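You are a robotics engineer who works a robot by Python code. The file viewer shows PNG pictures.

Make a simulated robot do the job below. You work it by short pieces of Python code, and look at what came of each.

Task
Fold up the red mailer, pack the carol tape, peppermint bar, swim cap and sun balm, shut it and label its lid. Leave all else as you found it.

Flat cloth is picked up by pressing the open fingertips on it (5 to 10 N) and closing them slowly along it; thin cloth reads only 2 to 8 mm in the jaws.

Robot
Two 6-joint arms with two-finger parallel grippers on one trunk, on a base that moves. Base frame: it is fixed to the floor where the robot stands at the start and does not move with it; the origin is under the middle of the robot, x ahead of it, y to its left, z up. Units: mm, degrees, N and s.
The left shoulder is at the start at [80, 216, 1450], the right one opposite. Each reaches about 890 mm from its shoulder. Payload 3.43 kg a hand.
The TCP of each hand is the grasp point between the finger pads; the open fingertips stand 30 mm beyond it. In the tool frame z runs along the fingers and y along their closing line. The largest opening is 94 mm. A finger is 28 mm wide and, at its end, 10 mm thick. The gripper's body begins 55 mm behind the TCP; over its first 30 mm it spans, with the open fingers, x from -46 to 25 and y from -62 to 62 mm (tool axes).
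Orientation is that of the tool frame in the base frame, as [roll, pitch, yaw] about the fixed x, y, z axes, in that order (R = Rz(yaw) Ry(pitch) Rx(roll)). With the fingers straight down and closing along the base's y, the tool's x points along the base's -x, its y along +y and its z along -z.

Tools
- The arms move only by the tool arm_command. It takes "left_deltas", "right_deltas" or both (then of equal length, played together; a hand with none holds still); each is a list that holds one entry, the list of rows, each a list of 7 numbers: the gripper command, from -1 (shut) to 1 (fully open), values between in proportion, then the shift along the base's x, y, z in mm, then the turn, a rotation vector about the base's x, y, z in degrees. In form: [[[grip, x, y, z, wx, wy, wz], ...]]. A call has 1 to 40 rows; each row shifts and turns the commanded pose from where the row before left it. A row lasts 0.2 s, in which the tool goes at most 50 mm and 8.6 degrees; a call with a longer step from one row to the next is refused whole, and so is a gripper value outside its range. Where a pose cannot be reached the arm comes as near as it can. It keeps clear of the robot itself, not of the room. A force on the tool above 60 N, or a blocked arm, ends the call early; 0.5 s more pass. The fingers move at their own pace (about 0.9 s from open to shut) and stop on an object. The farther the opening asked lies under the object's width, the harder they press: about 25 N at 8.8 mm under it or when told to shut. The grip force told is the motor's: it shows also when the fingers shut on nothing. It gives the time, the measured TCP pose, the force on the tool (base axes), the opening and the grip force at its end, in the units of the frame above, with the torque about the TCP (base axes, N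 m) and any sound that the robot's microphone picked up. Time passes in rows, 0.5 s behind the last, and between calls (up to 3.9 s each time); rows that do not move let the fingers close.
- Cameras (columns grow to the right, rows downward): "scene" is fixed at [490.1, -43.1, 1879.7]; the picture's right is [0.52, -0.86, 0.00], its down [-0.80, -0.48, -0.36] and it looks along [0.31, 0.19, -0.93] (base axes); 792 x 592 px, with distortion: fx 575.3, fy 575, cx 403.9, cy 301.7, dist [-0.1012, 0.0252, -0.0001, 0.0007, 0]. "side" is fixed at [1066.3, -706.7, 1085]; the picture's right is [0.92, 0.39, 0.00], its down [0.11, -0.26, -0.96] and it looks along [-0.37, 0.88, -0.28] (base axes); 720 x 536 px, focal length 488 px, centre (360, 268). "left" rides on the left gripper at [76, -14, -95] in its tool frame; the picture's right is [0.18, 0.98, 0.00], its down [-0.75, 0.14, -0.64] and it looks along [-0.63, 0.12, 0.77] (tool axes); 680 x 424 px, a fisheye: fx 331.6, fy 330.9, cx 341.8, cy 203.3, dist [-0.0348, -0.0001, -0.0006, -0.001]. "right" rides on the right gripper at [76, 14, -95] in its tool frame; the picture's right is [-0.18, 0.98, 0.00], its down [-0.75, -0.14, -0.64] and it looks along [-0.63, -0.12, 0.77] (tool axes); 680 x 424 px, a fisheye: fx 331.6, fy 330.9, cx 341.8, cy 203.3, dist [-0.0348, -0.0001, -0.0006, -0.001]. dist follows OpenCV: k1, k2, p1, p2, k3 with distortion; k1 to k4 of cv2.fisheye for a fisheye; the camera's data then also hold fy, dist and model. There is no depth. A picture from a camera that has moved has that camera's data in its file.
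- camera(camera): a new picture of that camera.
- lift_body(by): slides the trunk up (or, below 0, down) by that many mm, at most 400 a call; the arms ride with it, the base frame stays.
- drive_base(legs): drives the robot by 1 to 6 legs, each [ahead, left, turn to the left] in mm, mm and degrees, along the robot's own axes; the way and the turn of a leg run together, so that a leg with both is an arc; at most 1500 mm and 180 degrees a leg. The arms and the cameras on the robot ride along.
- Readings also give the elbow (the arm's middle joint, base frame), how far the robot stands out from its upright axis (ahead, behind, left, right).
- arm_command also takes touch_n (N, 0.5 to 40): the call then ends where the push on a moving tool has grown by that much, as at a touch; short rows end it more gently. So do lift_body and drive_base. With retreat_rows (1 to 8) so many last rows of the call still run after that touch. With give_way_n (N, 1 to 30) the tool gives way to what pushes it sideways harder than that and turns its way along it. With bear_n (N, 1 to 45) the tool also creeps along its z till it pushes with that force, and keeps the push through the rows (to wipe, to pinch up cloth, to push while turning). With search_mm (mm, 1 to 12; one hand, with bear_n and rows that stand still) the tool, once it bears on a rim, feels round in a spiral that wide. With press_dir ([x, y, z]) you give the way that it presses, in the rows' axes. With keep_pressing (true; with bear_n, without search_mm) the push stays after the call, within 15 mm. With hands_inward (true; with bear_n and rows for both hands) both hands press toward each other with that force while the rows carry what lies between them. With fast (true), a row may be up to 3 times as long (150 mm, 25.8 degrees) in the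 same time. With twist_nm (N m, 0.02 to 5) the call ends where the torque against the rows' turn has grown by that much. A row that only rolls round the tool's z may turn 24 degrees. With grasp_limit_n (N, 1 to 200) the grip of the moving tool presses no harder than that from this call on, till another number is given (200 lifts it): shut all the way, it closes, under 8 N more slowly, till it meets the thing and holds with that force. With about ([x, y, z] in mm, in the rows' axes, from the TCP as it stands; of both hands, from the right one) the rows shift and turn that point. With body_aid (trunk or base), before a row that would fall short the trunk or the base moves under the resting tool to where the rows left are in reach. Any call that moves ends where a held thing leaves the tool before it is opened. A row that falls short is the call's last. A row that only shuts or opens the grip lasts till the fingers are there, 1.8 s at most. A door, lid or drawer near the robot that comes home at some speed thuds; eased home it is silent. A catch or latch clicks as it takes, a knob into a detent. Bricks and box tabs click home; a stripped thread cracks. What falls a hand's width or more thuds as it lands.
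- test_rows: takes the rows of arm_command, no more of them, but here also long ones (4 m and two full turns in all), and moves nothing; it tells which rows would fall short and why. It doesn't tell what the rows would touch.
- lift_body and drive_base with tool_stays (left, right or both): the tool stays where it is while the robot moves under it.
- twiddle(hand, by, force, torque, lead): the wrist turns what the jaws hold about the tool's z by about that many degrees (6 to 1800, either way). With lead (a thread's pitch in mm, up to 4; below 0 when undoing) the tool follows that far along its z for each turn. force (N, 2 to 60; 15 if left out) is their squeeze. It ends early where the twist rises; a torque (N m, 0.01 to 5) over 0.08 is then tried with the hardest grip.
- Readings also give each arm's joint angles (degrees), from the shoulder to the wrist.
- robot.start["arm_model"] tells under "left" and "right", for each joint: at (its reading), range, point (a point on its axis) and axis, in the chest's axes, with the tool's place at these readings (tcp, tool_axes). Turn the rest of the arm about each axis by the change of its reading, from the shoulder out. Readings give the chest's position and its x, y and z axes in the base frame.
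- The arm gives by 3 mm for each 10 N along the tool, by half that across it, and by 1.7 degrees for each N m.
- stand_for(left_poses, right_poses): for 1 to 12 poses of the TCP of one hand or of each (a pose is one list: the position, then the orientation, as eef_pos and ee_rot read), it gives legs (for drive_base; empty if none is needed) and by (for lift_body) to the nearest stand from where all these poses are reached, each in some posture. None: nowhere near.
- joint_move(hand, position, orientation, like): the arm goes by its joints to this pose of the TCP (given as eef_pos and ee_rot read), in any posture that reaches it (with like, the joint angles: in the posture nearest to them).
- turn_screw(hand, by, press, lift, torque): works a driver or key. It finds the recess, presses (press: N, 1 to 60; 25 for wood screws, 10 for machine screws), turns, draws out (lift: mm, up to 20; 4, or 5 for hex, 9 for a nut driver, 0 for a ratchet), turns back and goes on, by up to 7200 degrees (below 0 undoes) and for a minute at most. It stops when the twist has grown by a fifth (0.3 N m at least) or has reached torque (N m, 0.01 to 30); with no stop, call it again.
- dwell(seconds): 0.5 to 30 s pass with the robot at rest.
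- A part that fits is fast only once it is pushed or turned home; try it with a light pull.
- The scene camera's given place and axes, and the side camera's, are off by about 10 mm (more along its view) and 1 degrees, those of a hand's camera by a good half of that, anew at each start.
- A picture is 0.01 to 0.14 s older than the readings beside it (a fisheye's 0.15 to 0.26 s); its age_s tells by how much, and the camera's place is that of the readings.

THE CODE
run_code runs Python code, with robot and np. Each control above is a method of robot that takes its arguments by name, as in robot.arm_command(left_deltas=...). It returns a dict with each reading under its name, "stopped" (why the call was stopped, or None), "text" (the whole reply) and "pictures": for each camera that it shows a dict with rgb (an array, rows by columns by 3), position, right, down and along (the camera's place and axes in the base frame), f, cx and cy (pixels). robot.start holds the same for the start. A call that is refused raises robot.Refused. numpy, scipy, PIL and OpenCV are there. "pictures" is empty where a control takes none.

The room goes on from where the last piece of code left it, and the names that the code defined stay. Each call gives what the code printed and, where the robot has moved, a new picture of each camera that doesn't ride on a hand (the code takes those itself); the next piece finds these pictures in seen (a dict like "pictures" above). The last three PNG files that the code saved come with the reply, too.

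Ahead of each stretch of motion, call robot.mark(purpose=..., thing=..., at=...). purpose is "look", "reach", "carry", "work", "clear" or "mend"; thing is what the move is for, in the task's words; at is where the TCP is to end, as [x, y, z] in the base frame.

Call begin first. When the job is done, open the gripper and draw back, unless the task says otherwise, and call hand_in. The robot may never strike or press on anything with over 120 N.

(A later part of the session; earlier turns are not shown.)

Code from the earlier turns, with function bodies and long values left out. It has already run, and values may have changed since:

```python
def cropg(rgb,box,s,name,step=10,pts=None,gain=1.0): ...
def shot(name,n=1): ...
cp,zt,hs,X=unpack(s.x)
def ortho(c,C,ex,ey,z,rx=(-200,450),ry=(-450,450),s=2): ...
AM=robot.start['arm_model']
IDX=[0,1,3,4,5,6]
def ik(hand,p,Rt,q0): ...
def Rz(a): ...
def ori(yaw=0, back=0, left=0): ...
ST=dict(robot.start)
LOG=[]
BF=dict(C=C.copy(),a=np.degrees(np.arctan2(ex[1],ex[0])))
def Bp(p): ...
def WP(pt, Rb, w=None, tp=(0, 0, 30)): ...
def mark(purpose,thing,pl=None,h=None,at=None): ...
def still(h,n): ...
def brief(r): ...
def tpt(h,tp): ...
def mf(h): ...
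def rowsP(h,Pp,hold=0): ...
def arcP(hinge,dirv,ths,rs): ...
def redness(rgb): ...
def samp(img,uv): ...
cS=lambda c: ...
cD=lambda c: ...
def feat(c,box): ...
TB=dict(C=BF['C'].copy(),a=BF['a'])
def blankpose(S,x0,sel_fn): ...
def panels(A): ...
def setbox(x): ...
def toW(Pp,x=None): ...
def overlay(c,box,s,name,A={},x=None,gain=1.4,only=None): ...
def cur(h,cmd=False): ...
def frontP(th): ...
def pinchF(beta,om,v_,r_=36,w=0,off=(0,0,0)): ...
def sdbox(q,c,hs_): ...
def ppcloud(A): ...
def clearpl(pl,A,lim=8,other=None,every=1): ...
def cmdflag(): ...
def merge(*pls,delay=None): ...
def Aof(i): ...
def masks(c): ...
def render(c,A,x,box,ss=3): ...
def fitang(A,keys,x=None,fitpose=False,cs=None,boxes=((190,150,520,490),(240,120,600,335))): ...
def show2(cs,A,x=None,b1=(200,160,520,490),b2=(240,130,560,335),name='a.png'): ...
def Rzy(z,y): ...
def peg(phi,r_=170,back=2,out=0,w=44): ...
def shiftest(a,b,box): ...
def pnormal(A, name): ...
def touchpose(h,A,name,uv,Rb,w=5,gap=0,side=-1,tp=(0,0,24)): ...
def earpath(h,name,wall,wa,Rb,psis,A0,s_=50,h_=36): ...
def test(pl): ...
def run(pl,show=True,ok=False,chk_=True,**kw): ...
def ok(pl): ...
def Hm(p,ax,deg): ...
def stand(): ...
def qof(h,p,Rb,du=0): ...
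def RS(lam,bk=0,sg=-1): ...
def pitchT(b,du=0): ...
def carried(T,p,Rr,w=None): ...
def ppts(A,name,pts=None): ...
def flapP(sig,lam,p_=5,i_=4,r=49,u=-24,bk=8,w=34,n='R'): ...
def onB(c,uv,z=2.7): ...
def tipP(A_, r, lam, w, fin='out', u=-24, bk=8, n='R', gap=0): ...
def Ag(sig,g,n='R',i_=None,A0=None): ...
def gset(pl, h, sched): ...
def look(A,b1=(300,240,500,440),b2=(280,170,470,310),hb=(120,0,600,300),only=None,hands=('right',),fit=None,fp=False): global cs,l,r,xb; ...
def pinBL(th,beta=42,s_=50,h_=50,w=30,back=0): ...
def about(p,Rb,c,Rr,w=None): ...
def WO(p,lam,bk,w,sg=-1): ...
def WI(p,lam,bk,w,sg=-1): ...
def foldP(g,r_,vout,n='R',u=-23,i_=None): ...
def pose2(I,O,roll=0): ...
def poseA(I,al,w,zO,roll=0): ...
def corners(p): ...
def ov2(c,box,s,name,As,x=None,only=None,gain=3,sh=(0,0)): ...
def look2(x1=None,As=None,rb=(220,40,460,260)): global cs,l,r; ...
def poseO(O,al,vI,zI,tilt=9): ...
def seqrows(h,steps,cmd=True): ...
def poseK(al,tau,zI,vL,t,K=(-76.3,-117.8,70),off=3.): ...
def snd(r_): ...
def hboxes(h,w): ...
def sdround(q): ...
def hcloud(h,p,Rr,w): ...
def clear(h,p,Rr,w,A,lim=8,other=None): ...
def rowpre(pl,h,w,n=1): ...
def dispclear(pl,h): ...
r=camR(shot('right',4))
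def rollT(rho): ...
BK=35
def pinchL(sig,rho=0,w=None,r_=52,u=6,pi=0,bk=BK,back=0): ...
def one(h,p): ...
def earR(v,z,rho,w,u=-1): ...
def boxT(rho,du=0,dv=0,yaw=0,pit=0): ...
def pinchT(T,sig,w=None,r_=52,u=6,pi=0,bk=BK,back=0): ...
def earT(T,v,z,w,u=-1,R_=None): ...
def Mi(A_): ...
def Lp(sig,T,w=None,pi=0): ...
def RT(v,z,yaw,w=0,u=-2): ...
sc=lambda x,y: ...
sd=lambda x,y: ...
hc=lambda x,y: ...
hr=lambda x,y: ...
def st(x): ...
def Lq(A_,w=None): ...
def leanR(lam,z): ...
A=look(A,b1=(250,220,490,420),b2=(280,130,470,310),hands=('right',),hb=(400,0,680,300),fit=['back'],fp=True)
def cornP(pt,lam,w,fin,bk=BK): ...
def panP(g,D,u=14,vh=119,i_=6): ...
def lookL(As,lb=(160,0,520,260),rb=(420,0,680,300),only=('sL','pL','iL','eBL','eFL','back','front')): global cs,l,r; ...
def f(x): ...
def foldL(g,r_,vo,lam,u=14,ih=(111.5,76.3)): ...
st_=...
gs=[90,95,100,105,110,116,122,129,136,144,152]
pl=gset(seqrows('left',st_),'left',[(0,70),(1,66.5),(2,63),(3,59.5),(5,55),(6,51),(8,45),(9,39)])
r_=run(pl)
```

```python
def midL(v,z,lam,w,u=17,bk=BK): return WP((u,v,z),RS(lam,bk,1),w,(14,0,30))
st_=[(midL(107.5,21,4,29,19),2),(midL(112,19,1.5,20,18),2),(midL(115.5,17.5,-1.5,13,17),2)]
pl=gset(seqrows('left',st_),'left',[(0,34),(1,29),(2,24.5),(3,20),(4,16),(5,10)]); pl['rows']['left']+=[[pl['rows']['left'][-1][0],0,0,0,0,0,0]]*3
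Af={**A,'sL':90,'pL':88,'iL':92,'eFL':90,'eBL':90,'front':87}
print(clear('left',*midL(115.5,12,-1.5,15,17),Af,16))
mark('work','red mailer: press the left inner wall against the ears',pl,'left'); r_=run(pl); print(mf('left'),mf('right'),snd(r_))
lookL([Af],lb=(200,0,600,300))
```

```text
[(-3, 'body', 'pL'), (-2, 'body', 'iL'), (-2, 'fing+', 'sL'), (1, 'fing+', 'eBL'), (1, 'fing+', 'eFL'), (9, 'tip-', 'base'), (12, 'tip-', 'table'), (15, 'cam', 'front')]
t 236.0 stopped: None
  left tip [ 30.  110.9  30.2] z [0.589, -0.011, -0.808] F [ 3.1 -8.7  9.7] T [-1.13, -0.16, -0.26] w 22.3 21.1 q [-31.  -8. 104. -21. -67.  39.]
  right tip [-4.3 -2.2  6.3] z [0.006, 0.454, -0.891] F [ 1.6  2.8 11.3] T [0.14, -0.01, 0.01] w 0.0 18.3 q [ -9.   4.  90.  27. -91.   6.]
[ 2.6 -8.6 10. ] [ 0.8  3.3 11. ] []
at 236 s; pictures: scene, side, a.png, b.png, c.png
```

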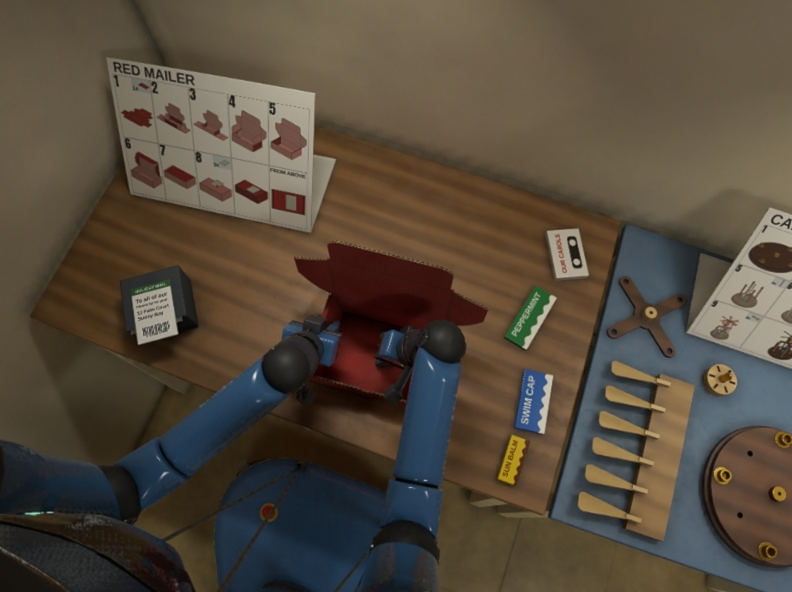

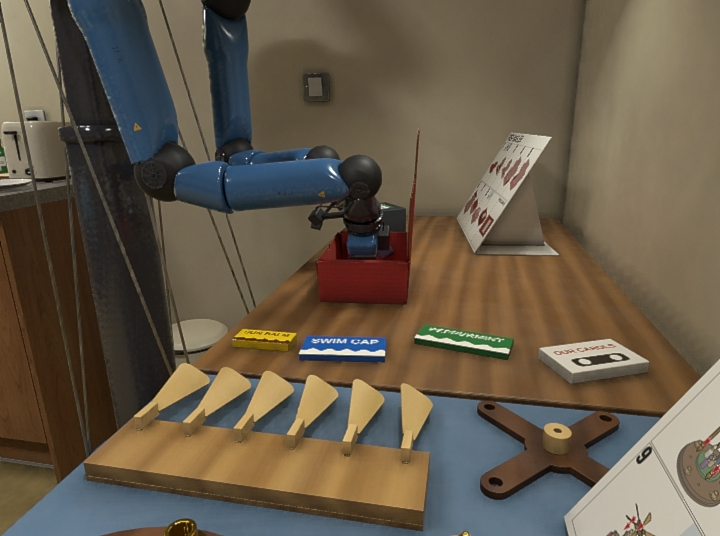

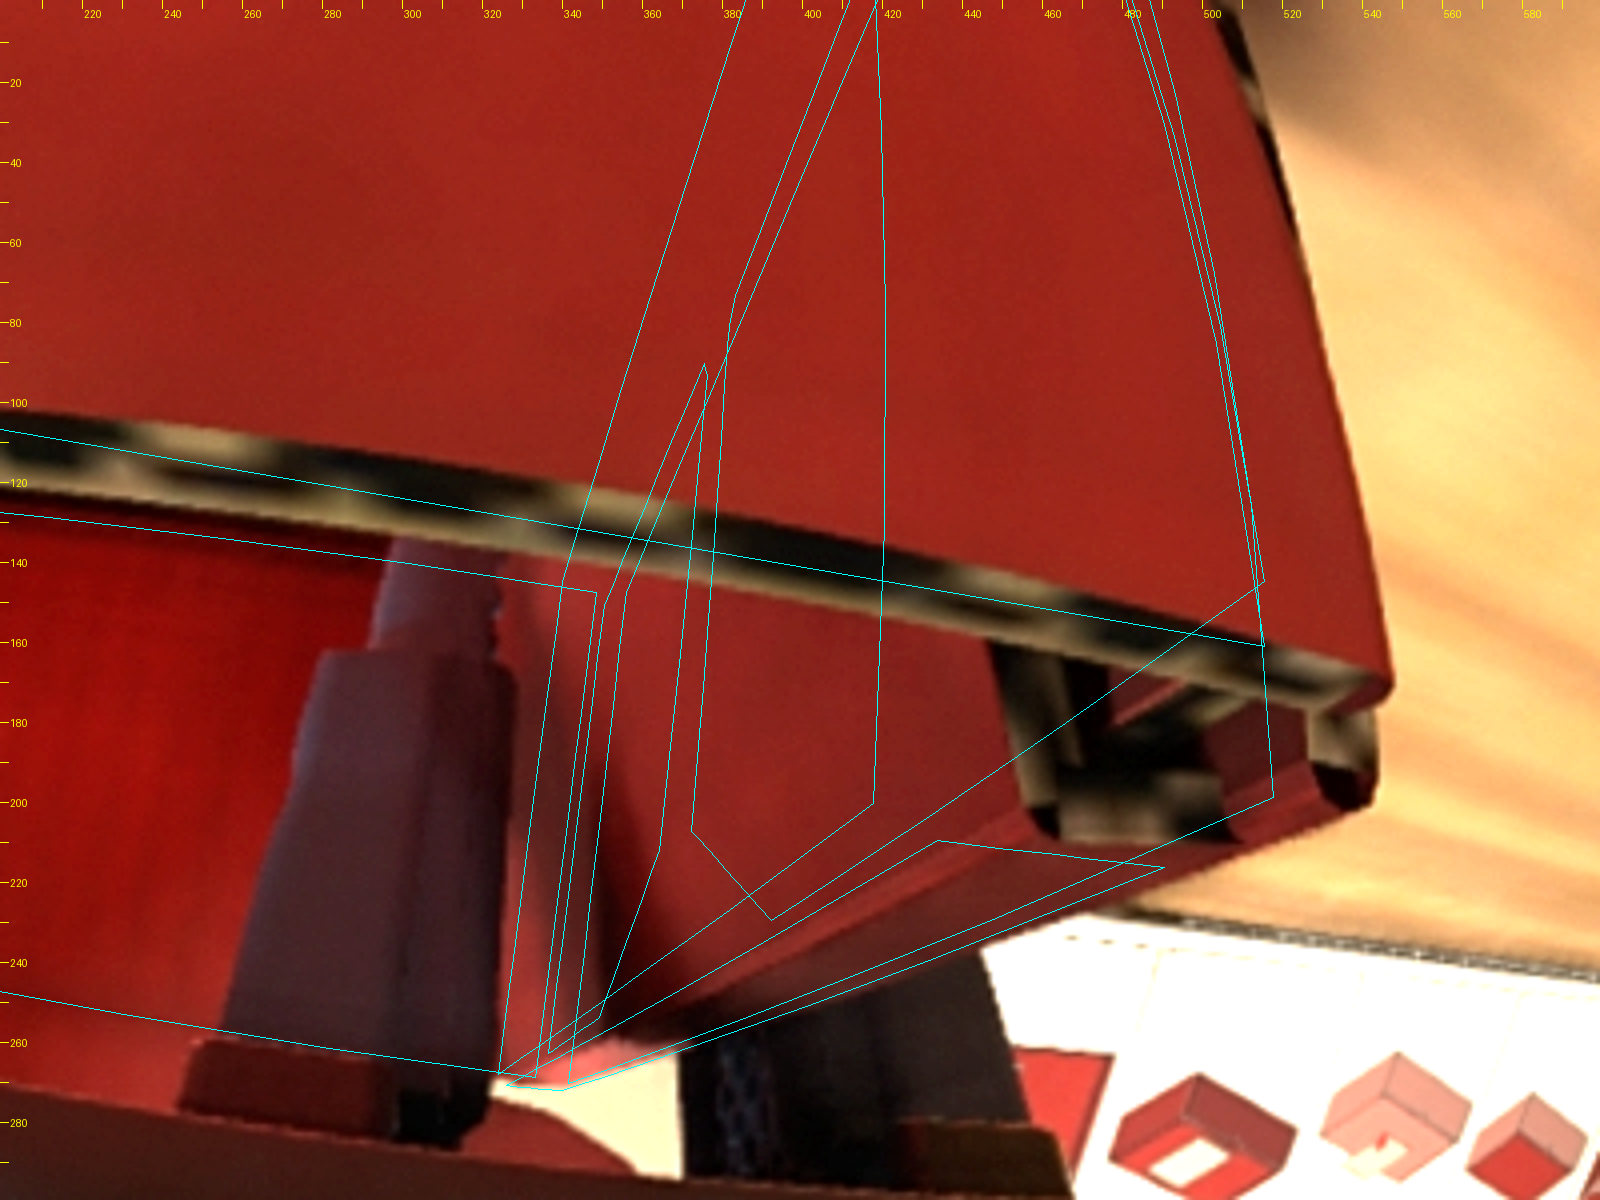

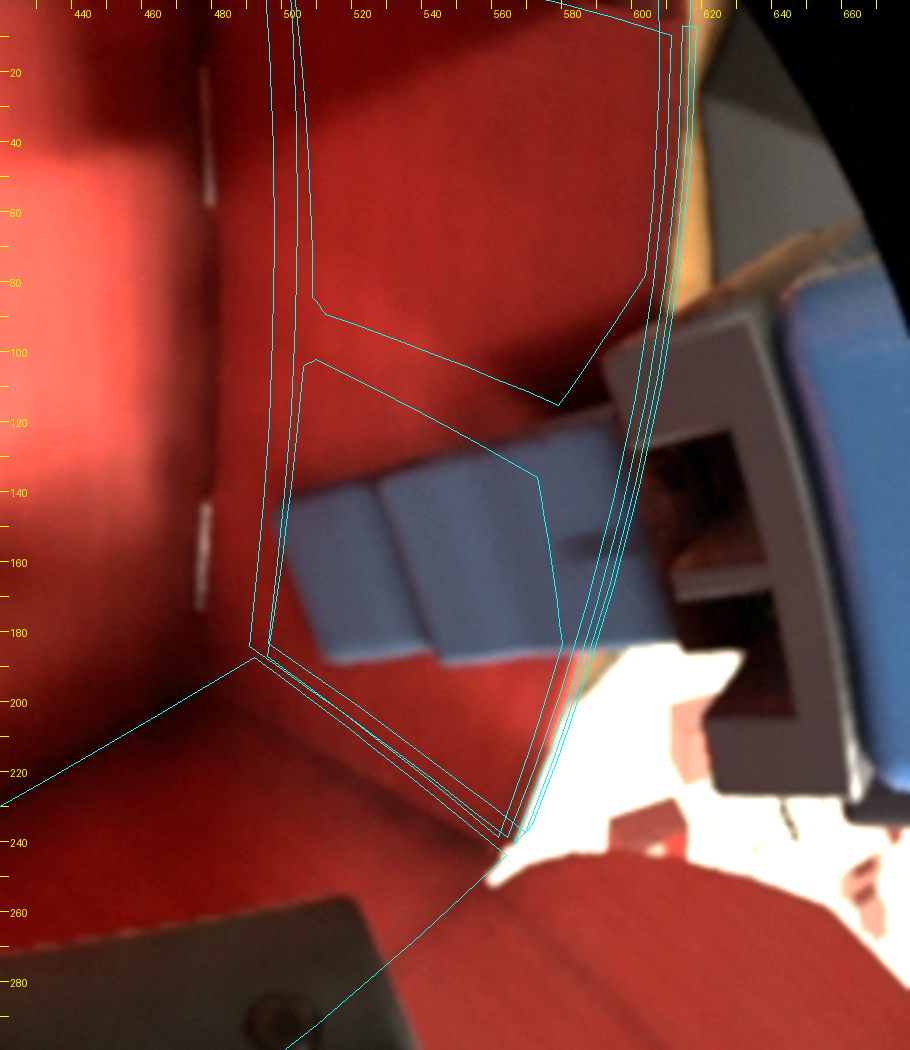

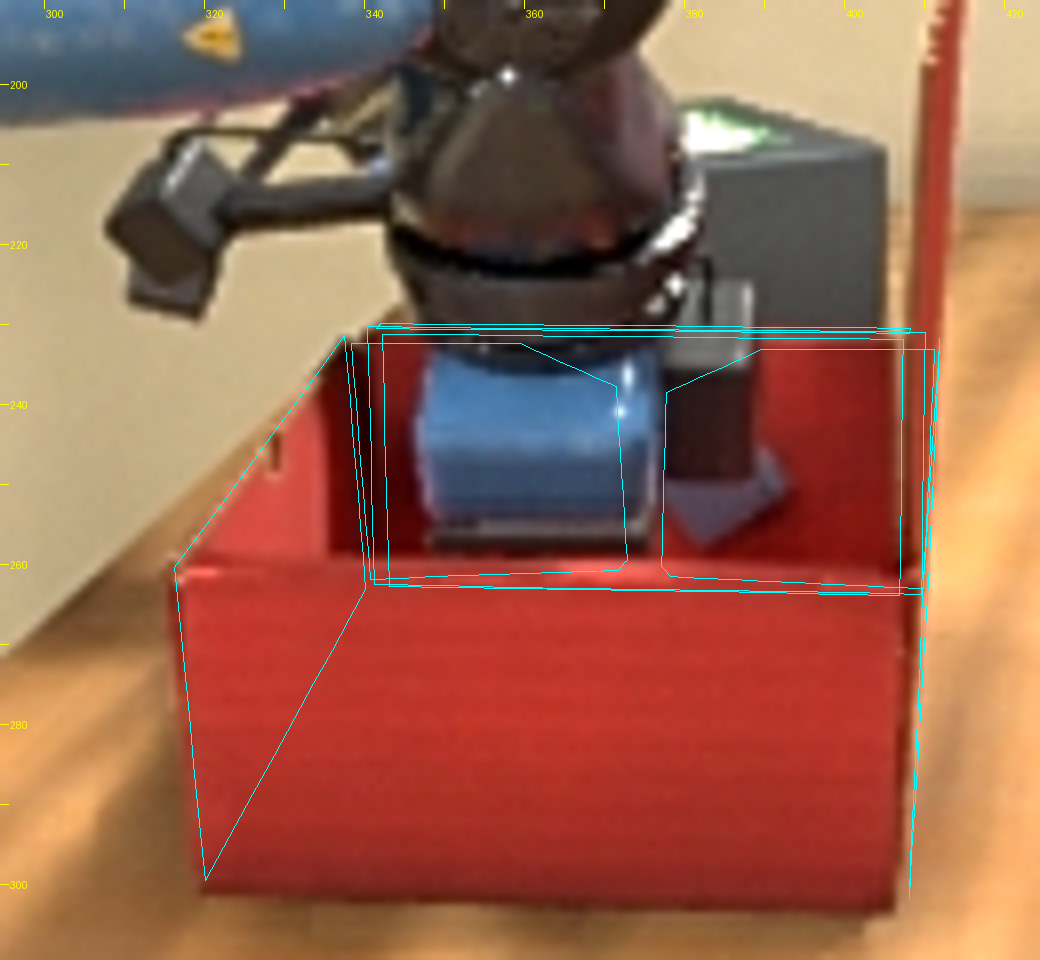

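```python
print([onB(r,[px],2.7).round(1) for px in((478,20),(479,58),(478,143))])
def topL(lam,w,zc,u=18,vo=120.6,bk=BK):
    # outer main pad on the outer wall's top edge, inner fingertip's low corner at height zc
    Rb=RS(lam,bk,1); y=Rb[:,1]; v=((np.array([u,vo,75.])@y)-(w-2.5)-u*y[0]-zc*y[2])/y[1]
    return cornP((u,v,zc),lam,w,'in',bk)
st_=[(topL(-3,30,21),1),(topL(-9,36,19),2),(topL(-9,21,19.5),4)]
for p,n_ in st_: print([(p[0]+p[1]@[14,k*p[2]/2,30]).round(1).tolist() for k in(-1,1)],clear('left',*p,Af,14))
pl=gset(seqrows('left',st_),'left',[(0,30),(1,36),(3,32),(4,27),(5,22),(6,14)]); pl['rows']['left']+=[[pl['rows']['left'][-1][0],0,0,0,0,0,0]]*3
print(ok(pl)); clearpl(pl,None,30)
```

```text
[array([-49.6,  95.6,   2.7]), array([-26.8,  94.9,   2.7]), array([30.7, 94.9,  2.7])]
[[18.0, 95.9, 21.0], [18.0, 125.9, 22.6]] [(-1, 'fing+', 'sL'), (1, 'fing+', 'pL'), (3, 'fing+', 'eBL'), (3, 'fing+', 'eFL'), (7, 'body', 'iL')]
[[18.0, 95.6, 19.0], [18.0, 131.1, 24.6]] [(-1, 'fing+', 'sL'), (0, 'fing+', 'pL'), (4, 'fing+', 'eBL'), (5, 'fing+', 'eFL'), (7, 'body', 'iL')]
[[18.0, 110.7, 19.5], [18.0, 131.4, 22.8]] [(-2, 'tip-', 'iL'), (-1, 'fing+', 'sL'), (0, 'fing+', 'pL'), (4, 'fing+', 'eBL'), (4, 'fing+', 'eFL')]
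True
left 0 [ 28. 115.  26.] [(17, 'tip-', 'table')]
left 1 [ 29. 110.  30.] [(20, 'tip-', 'table')]
left 2 [ 29. 111.  30.] [(19, 'tip-', 'table')]
left 3 [ 29. 112.  30.] [(17, 'tip-', 'table')]
left 4 [ 29. 114.  30.] [(18, 'tip-', 'table')]
left 5 [ 29. 116.  29.] [(18, 'tip-', 'table')]
left 6 [ 29. 118.  29.] [(18, 'tip-', 'table')]
left 7 [ 29. 120.  29.] [(18, 'tip-', 'table')]
at 236 s; pictures: scene, side
```

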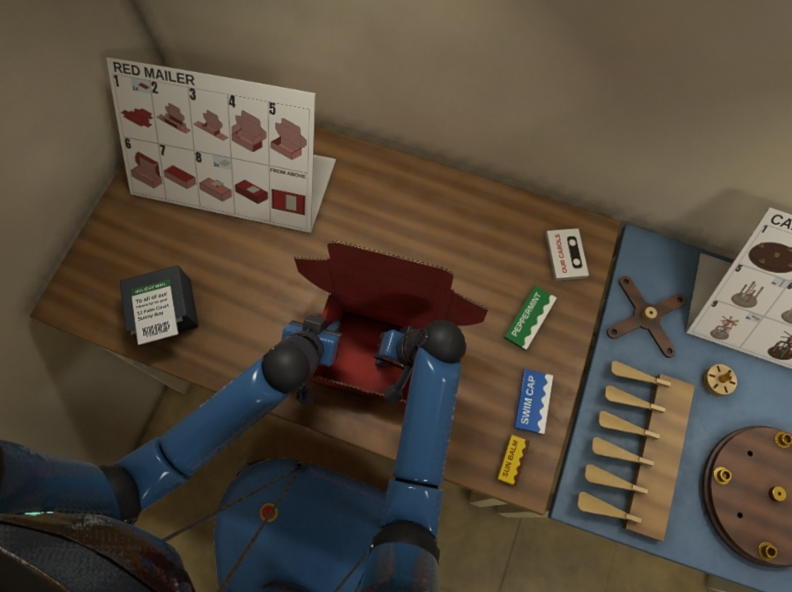

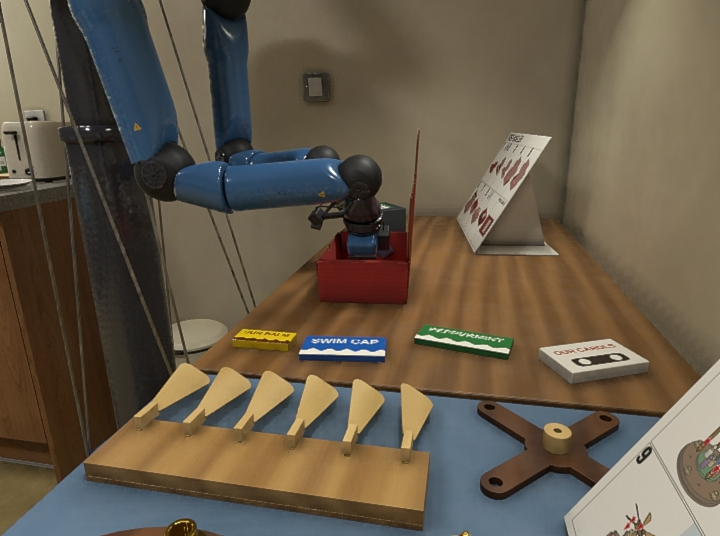

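```python
st_=[(topL(-3,30,21),1),(topL(-9,36,18),2),(topL(-9,21,20.6),4)]
pl=gset(seqrows('left',st_),'left',[(0,30),(1,36),(3,32),(4,27),(5,22),(6,14)]); pl['rows']['left']+=[[pl['rows']['left'][-1][0],0,0,0,0,0,0]]*3
mark('mend','red mailer: press the left inner wall against the ears',pl,'left'); r_=run(pl); print(mf('left'),mf('right'),snd(r_))
lookL([Af],lb=(200,0,600,300))
```

```text
t 238.4 stopped: None
  left tip [ 26.5 118.8  31. ] z [0.58, 0.115, -0.806] F [-0.3  1.8  1.6] T [-0.59, -0.14, -0.21] w 17.7 11.0 q [-34.  -6. 102. -28. -73.  39.]
  right tip [-4.2 -3.7  5.4] z [0.004, 0.449, -0.893] F [-1.4 -3.1 12.6] T [-0.04, 0.02, 0.02] w 0.0 18.2 q [ -9.   5.  90.  26. -92.   6.]
[-0.9  1.8  1.5] [-1.2 -3.2 12.3] []
at 239 s; pictures: scene, side, a.png, b.png, c.png
```

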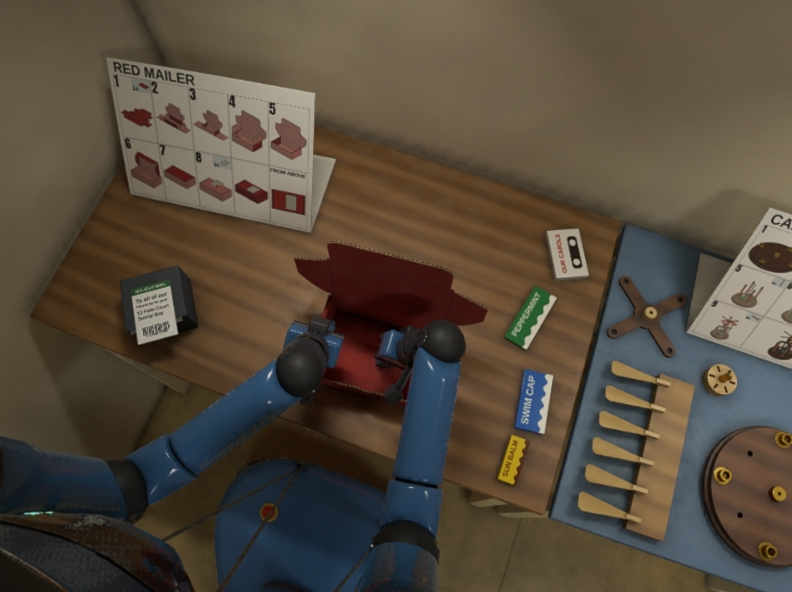

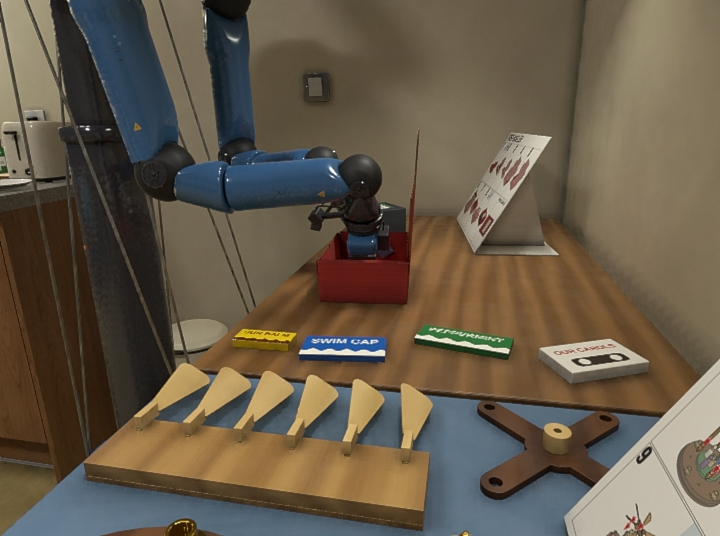

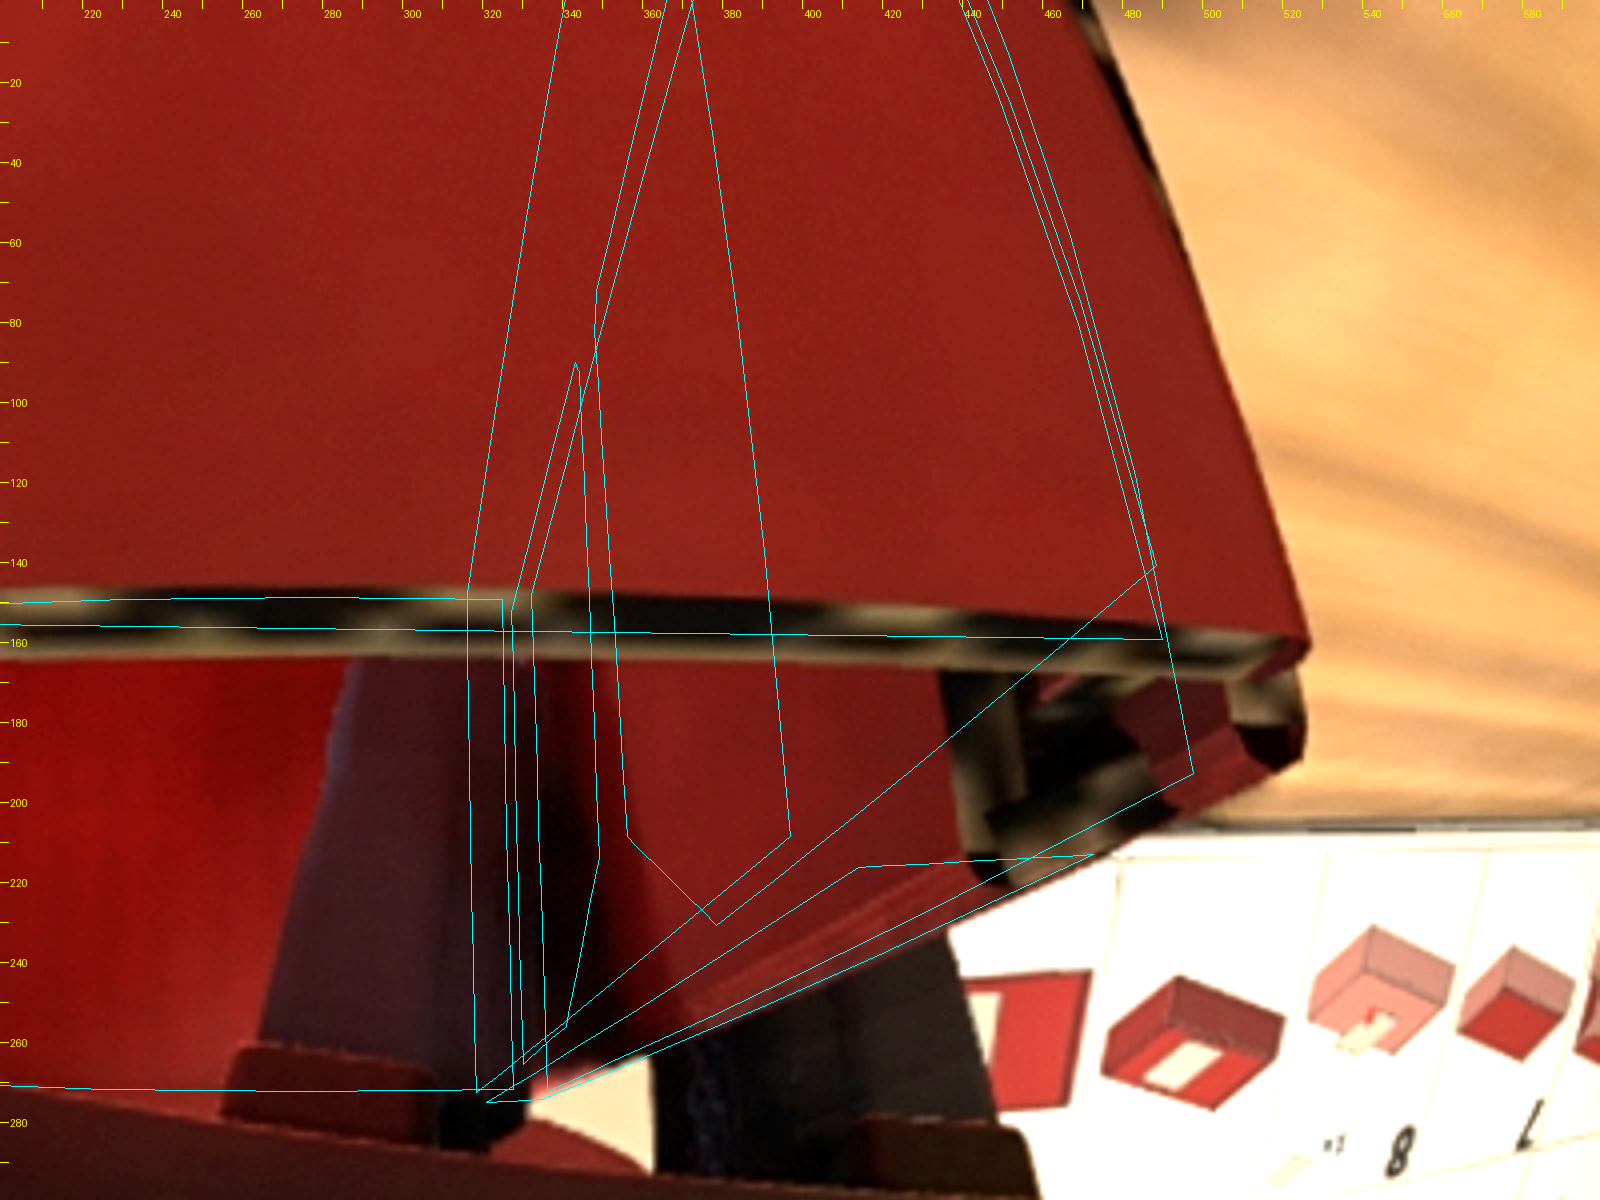

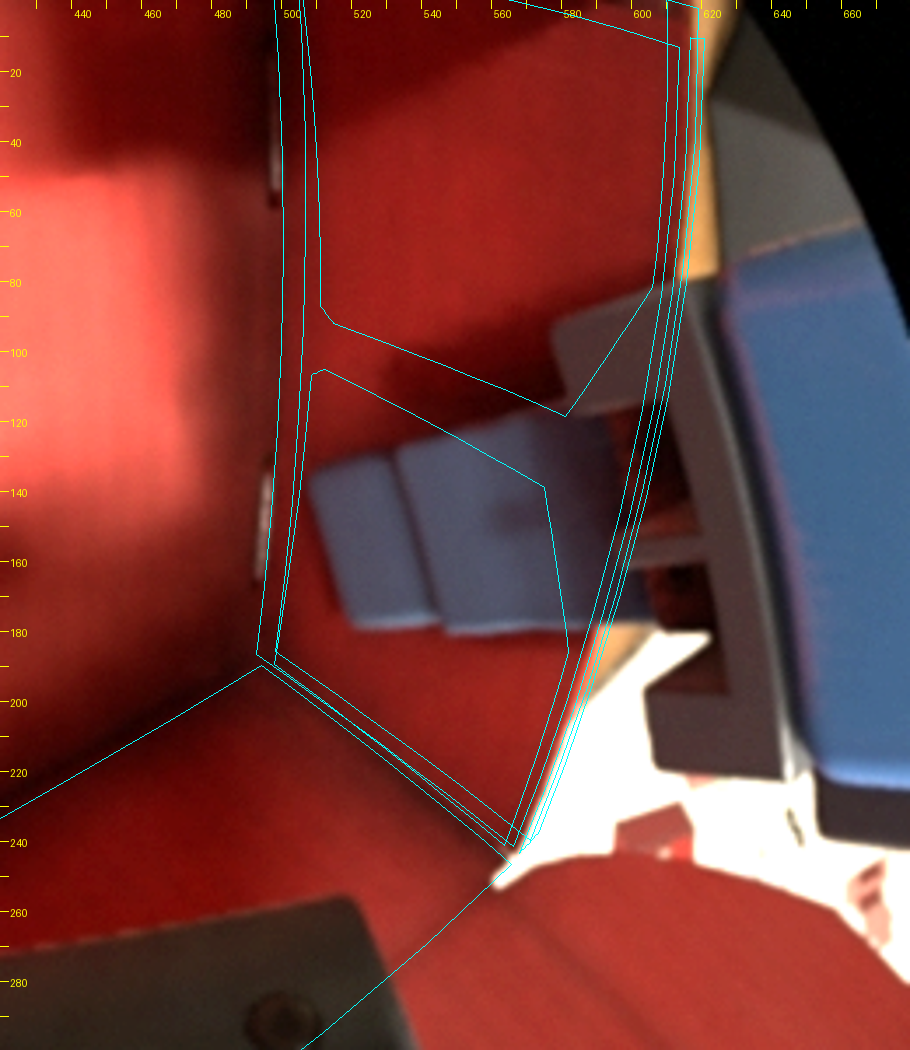

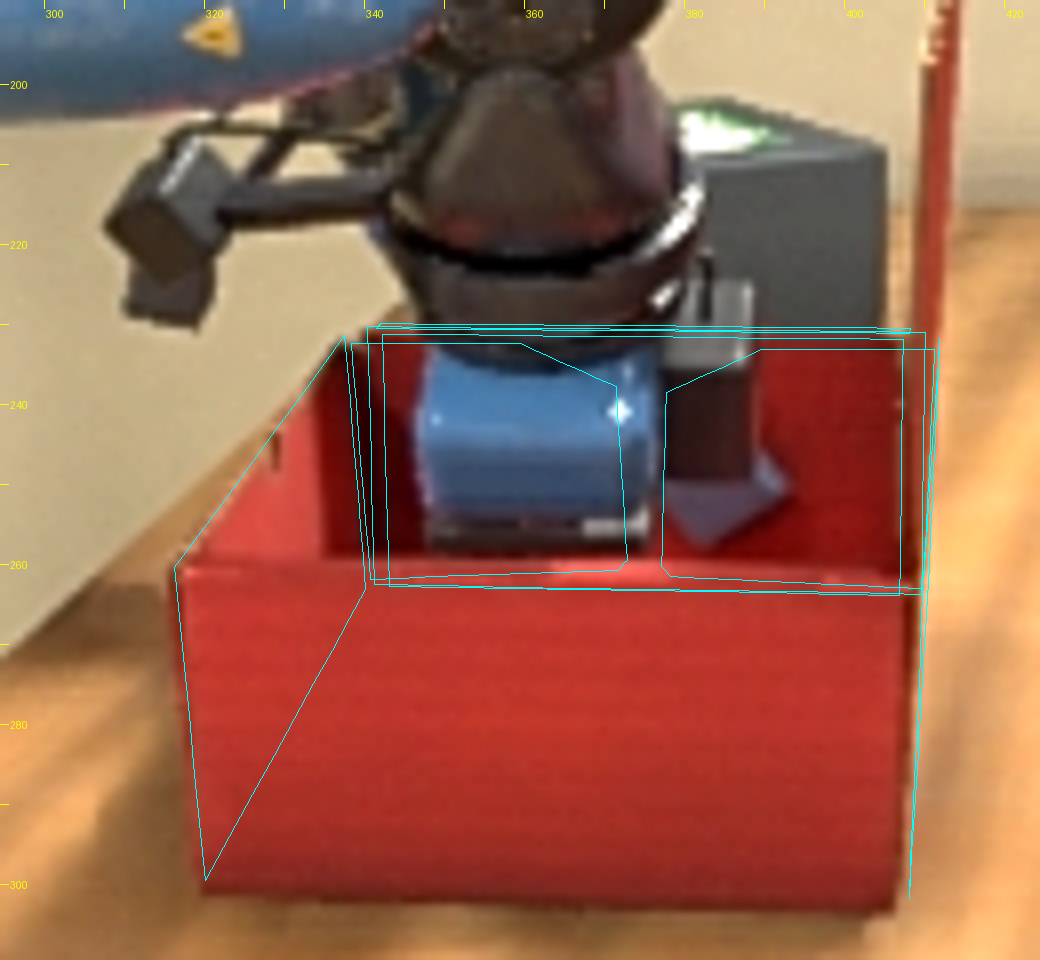

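```python
p,R_=cur('left',True)
pl=seqrows('left',[((p+(0,0,-8),R_,None),3),((p+(0,0,-21),R_,None),6)]); pl['rows']['left']+=[[pl['rows']['left'][-1][0],0,0,0,0,0,0]]*2
mark('work','red mailer: press the left tabs home',pl,'left'); r_=run(pl,ok=True); print(mf('left'),mf('right'),snd(r_),tpt('left',(14,-9,30)))
lookL([Af],lb=(300,60,600,300))
```

```text
t 240.8 stopped: None
  left tip [ 28.4 118.8  19.7] z [0.575, 0.105, -0.811] F [-1.8 11.4 28.7] T [-0.8, 0.57, -0.25] w 18.6 13.1 q [-34.  -6. 100. -28. -71.  39.]
  right tip [-4.4 -3.7  5.5] z [0.007, 0.445, -0.896] F [ 1.4 -5.2 10.9] T [-0.12, -0.09, 0.03] w 0.0 18.8 q [ -9.   5.  90.  26. -91.   6.]
  >> heard: click, click
[-0.7 10.5 29. ] [ 1.8 -4.9 10.5] ['heard: click, click'] [ 16.8 111.   10.5]
at 241 s; pictures: scene, side, a.png, b.png, c.png
```

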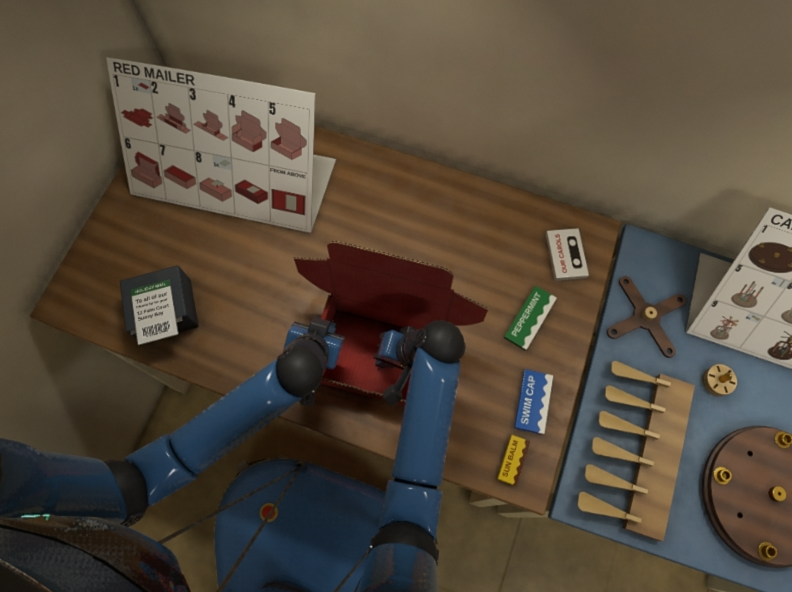

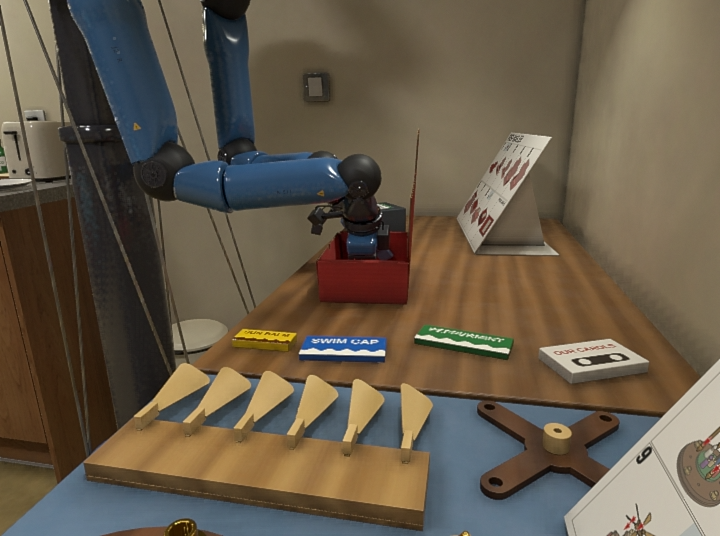

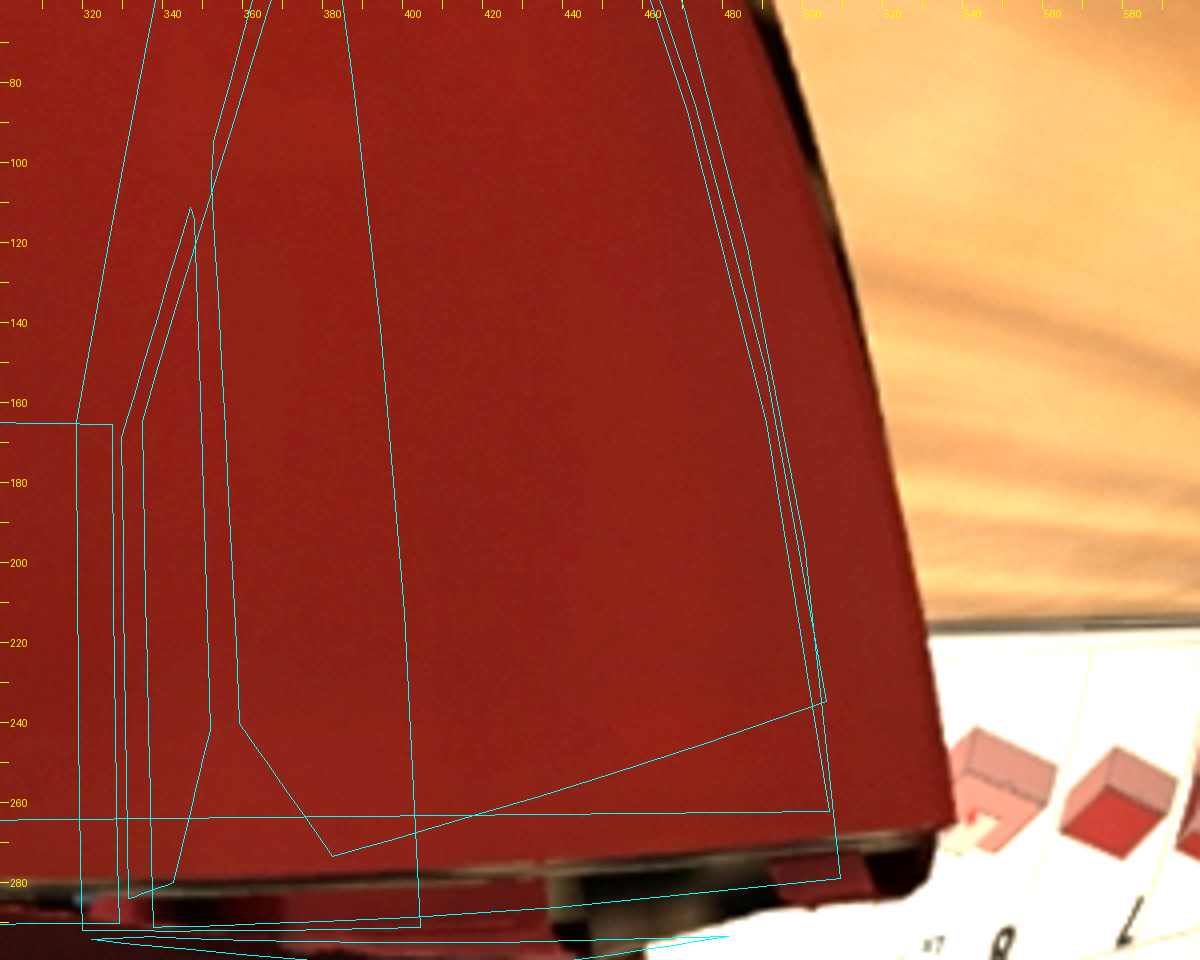

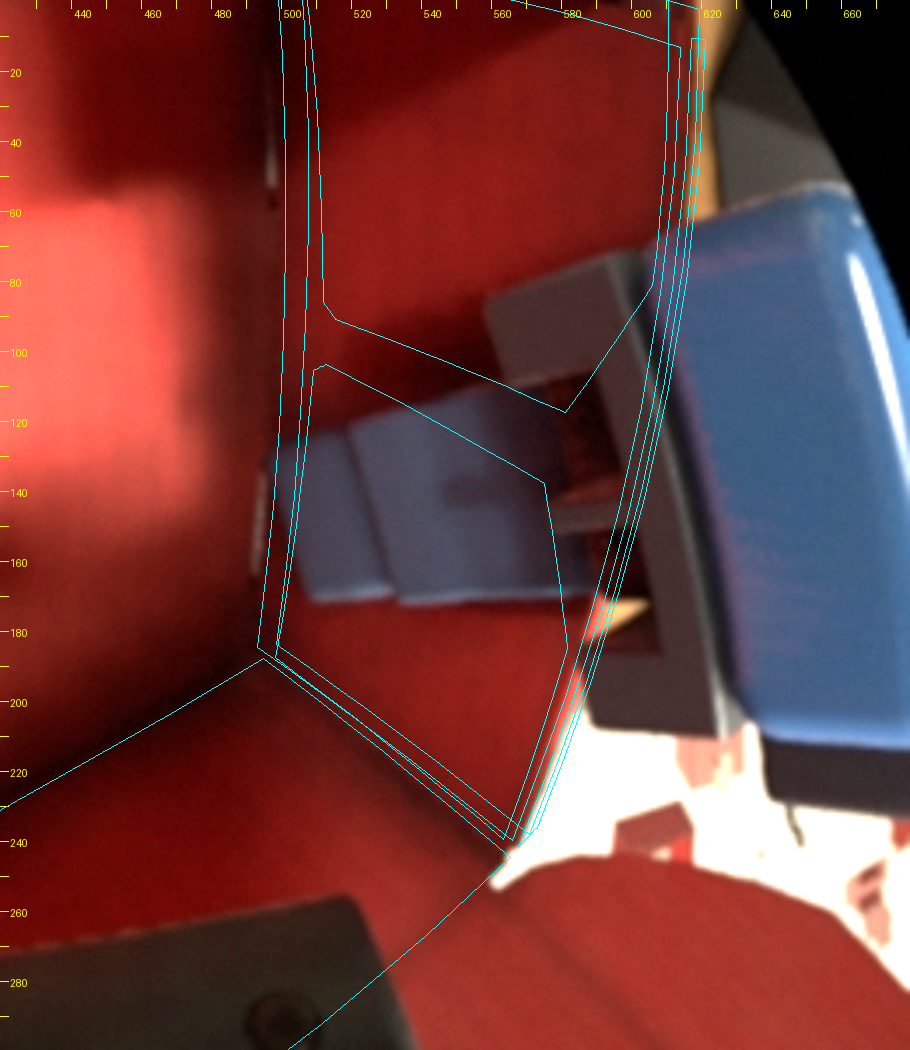

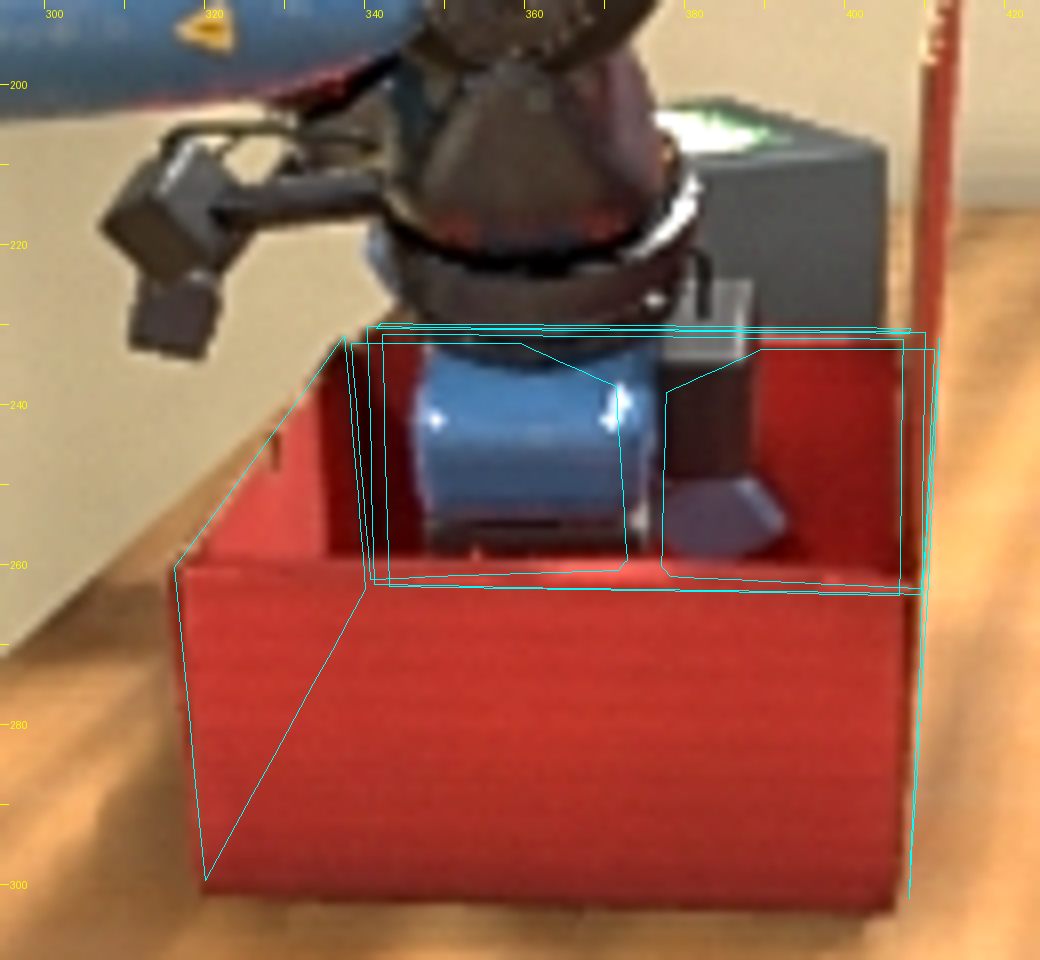

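```python
A={'front':88,'back':88.5,'lid':0,'eBR':90,'eFR':90,'sR':90,'pR':90,'iR':90,'sL':90,'pL':90,'iL':90,'eFL':90,'eBL':90}
def T2B(p): return Bp(TB['C']+Rz(TB['a'])@np.array(p,float))
IT={'tape':([(366,-273),(395,-335),(297,-381),(267,-318.5)],13),'mint':([(238,-283),(228,-332),(101,-303),(112,-254)],8),'cap':([(62,-310),(69.5,-366),(-45,-379),(-52,-324)],8),'balm':([(-67,-322),(-67,-358),(-153,-356),(-152,-321)],11)}
def itpose(k):
    q=np.array([T2B((*x,0)) for x in IT[k][0]]); c=q.mean(0); d=(q[0]+q[1]-q[2]-q[3])/2; return c,np.degrees(np.arctan2(d[1],d[0])),np.linalg.norm(d),np.linalg.norm(q[0]+q[3]-q[1]-q[2])/2
for k in IT: print(k,*[np.round(x,1) for x in itpose(k)])
print(stand(),ST['robot x, y, heading'],BF['a']); print(AM['right']['range'],AM['left']['range'])
def qs(h,p,Rb,du=0,dz=0,dv=0,q0=None):
    st=stand(); hd=ST['robot x, y, heading'][2]-BF['a']
    pp=Rz(-hd)@(p-np.array([st[0],st[1],st[2]-zt+dz]))-(du,dv,0); q,e=ik(h,pp,Rz(-hd)@Rb,ST[h+'_joint angles'] if q0 is None else q0); return q,e
for du,dz in((0,0),(0,-100),(0,-180),(60,-50),(100,0),(100,-50),(130,0)):
    out=[]
    for k,bk in(('tape',0),('tape',15),('tape',25),('mint',0),('mint',12),('cap',0),('balm',0),('balm',12)):
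        c,a,_,_=itpose(k); p,Rb,_=WP(c+(0,0,2),Rz(a)@ori(0,bk,0)); q,e=qs('right',p,Rb,du,dz); out.append(f"{k}{bk}:e{e:.0f},q3={q[IDX][2]:.0f},q5={q[IDX][4]:.0f}")
    for z,bk in((5,0),(105,0),(105,15)):
        p,Rb,_=WP((0,-60,z),ori(0,bk,0)); q,e=qs('right',p,Rb,du,dz); out.append(f"box{z},{bk}:e{e:.0f},q5={q[IDX][4]:.0f}")
    print(du,dz,' '.join(out))
```

```text
tape [ 316.3 -318.1    0. ] 20.0 108.6 68.9
mint [ 158.3 -270.6    0. ] -17.8 129.8 50.1
cap [  -6.7 -308.4    0. ] 1.9 115.0 56.0
balm [-124.2 -292.8    0. ] -5.9 85.5 35.5
(np.float64(-454.74289834320166), np.float64(84.12994436838497), np.float64(1367.9607034557282)) [263.7, 86.7, 11.9] 16.468123300026352
[[-107.0, 107.0], [-66.0, 124.0], [0.0, 0.0], [2.0, 147.0], [-164.0, 164.0], [-115.0, 115.0], [-172.0, 172.0]] [[-107.0, 107.0], [-66.0, 124.0], [0.0, 0.0], [2.0, 147.0], [-164.0, 164.0], [-115.0, 115.0], [-172.0, 172.0]]
0 0 tape0:e98,q3=12,q5=-52 tape15:e71,q3=12,q5=-44 tape25:e57,q3=12,q5=-39 mint0:e0,q3=38,q5=-79 mint12:e0,q3=59,q5=-75 cap0:e0,q3=86,q5=-96 balm0:e0,q3=106,q5=-99 balm12:e0,q3=112,q5=-87 box5,0:e0,q5=-98 box105,0:e1,q5=-115 box105,15:e0,q5=-101
0 -100 tape0:e66,q3=12,q5=-64 tape15:e35,q3=12,q5=-57 tape25:e18,q3=12,q5=-52 mint0:e0,q3=63,q5=-100 mint12:e0,q3=77,q5=-93 cap0:e0,q3=101,q5=-114 balm0:e7,q3=122,q5=-115 balm12:e0,q3=127,q5=-105 box5,0:e1,q5=-115 box105,0:e57,q5=-115 box105,15:e14,q5=-115
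0 -180 tape0:e48,q3=12,q5=-73 tape15:e16,q3=12,q5=-67 tape25:e0,q3=25,q5=-68 mint0:e0,q3=73,q5=-112 mint12:e0,q3=86,q5=-106 cap0:e41,q3=112,q5=-115 balm0:e50,q3=134,q5=-115 balm12:e17,q3=138,q5=-115 box5,0:e46,q5=-115 box105,0:e99,q5=-115 box105,15:e56,q5=-115
60 -50 tape0:e39,q3=12,q5=-64 tape15:e10,q3=12,q5=-57 tape25:e0,q3=30,q5=-59 mint0:e0,q3=73,q5=-99 mint12:e0,q3=85,q5=-90 cap0:e0,q3=105,q5=-107 balm0:e0,q3=122,q5=-107 balm12:e0,q3=126,q5=-95 box5,0:e0,q5=-108 box105,0:e35,q5=-115 box105,15:e0,q5=-112
100 0 tape0:e30,q3=12,q5=-61 tape15:e2,q3=12,q5=-54 tape25:e0,q3=36,q5=-58 mint0:e0,q3=75,q5=-93 mint12:e0,q3=86,q5=-84 cap0:e0,q3=103,q5=-99 balm0:e0,q3=118,q5=-97 balm12:e0,q3=121,q5=-85 box5,0:e0,q5=-99 box105,0:e8,q5=-115 box105,15:e0,q5=-101
100 -50 tape0:e13,q3=12,q5=-68 tape15:e0,q3=42,q5=-73 tape25:e0,q3=52,q5=-70 mint0:e0,q3=84,q5=-102 mint12:e0,q3=94,q5=-92 cap0:e0,q3=111,q5=-108 balm0:e0,q3=126,q5=-106 balm12:e0,q3=130,q5=-94 box5,0:e0,q5=-109 box105,0:e35,q5=-115 box105,15:e0,q5=-112
130 0 tape0:e11,q3=12,q5=-64 tape15:e0,q3=42,q5=-68 tape25:e0,q3=51,q5=-64 mint0:e0,q3=82,q5=-95 mint12:e0,q3=92,q5=-85 cap0:e0,q3=107,q5=-99 balm0:e0,q3=120,q5=-95 balm12:e0,q3=123,q5=-85 box5,0:e0,q5=-99 box105,0:e8,q5=-115 box105,15:e0,q5=-101
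at 241 s; pictures: none, as the robot has not moved
```

```python
seenp=set()
for e in LOG:
    if 'robot x, y, heading' in e:
        x,y,hd=e['robot x, y, heading']; k=(round(x/10),round(y/10),round(hd))
        if k not in seenp: seenp.add(k); print(e['t'],(Rz(-TB['a'])@(np.array([x,y,0])-TB['C']))[:2].round(0),hd,e.get('stands out'))
print({k:v for k,v in robot.start.items() if k in('stands out','robot x, y, heading')})
c1=cS(shot('scene',2)); c2=cD(shot('side',2))
ex,ey=Rz(TB['a'])[:,0],Rz(TB['a'])[:,1]
ortho(c1,TB['C'],ex,ey,0,(-700,300),(-800,800),.9).save('a.png')
cropg(c1['rgb'],(130,360,560,592),3.5,'b.png',step=20,gain=2); cropg(c2['rgb'],(0,0,330,536),2.4,'c.png',step=20,gain=1.6);
```

```text
3.6 [-467.    6.] 11.9 [578.0, 381.0, 360.0, 353.0]
{'robot x, y, heading': [-0.1, -4.1, -0.1], 'stands out': [578.0, 332.0, 304.0, 306.0]}
at 241 s; pictures: a.png, b.png, c.png
```

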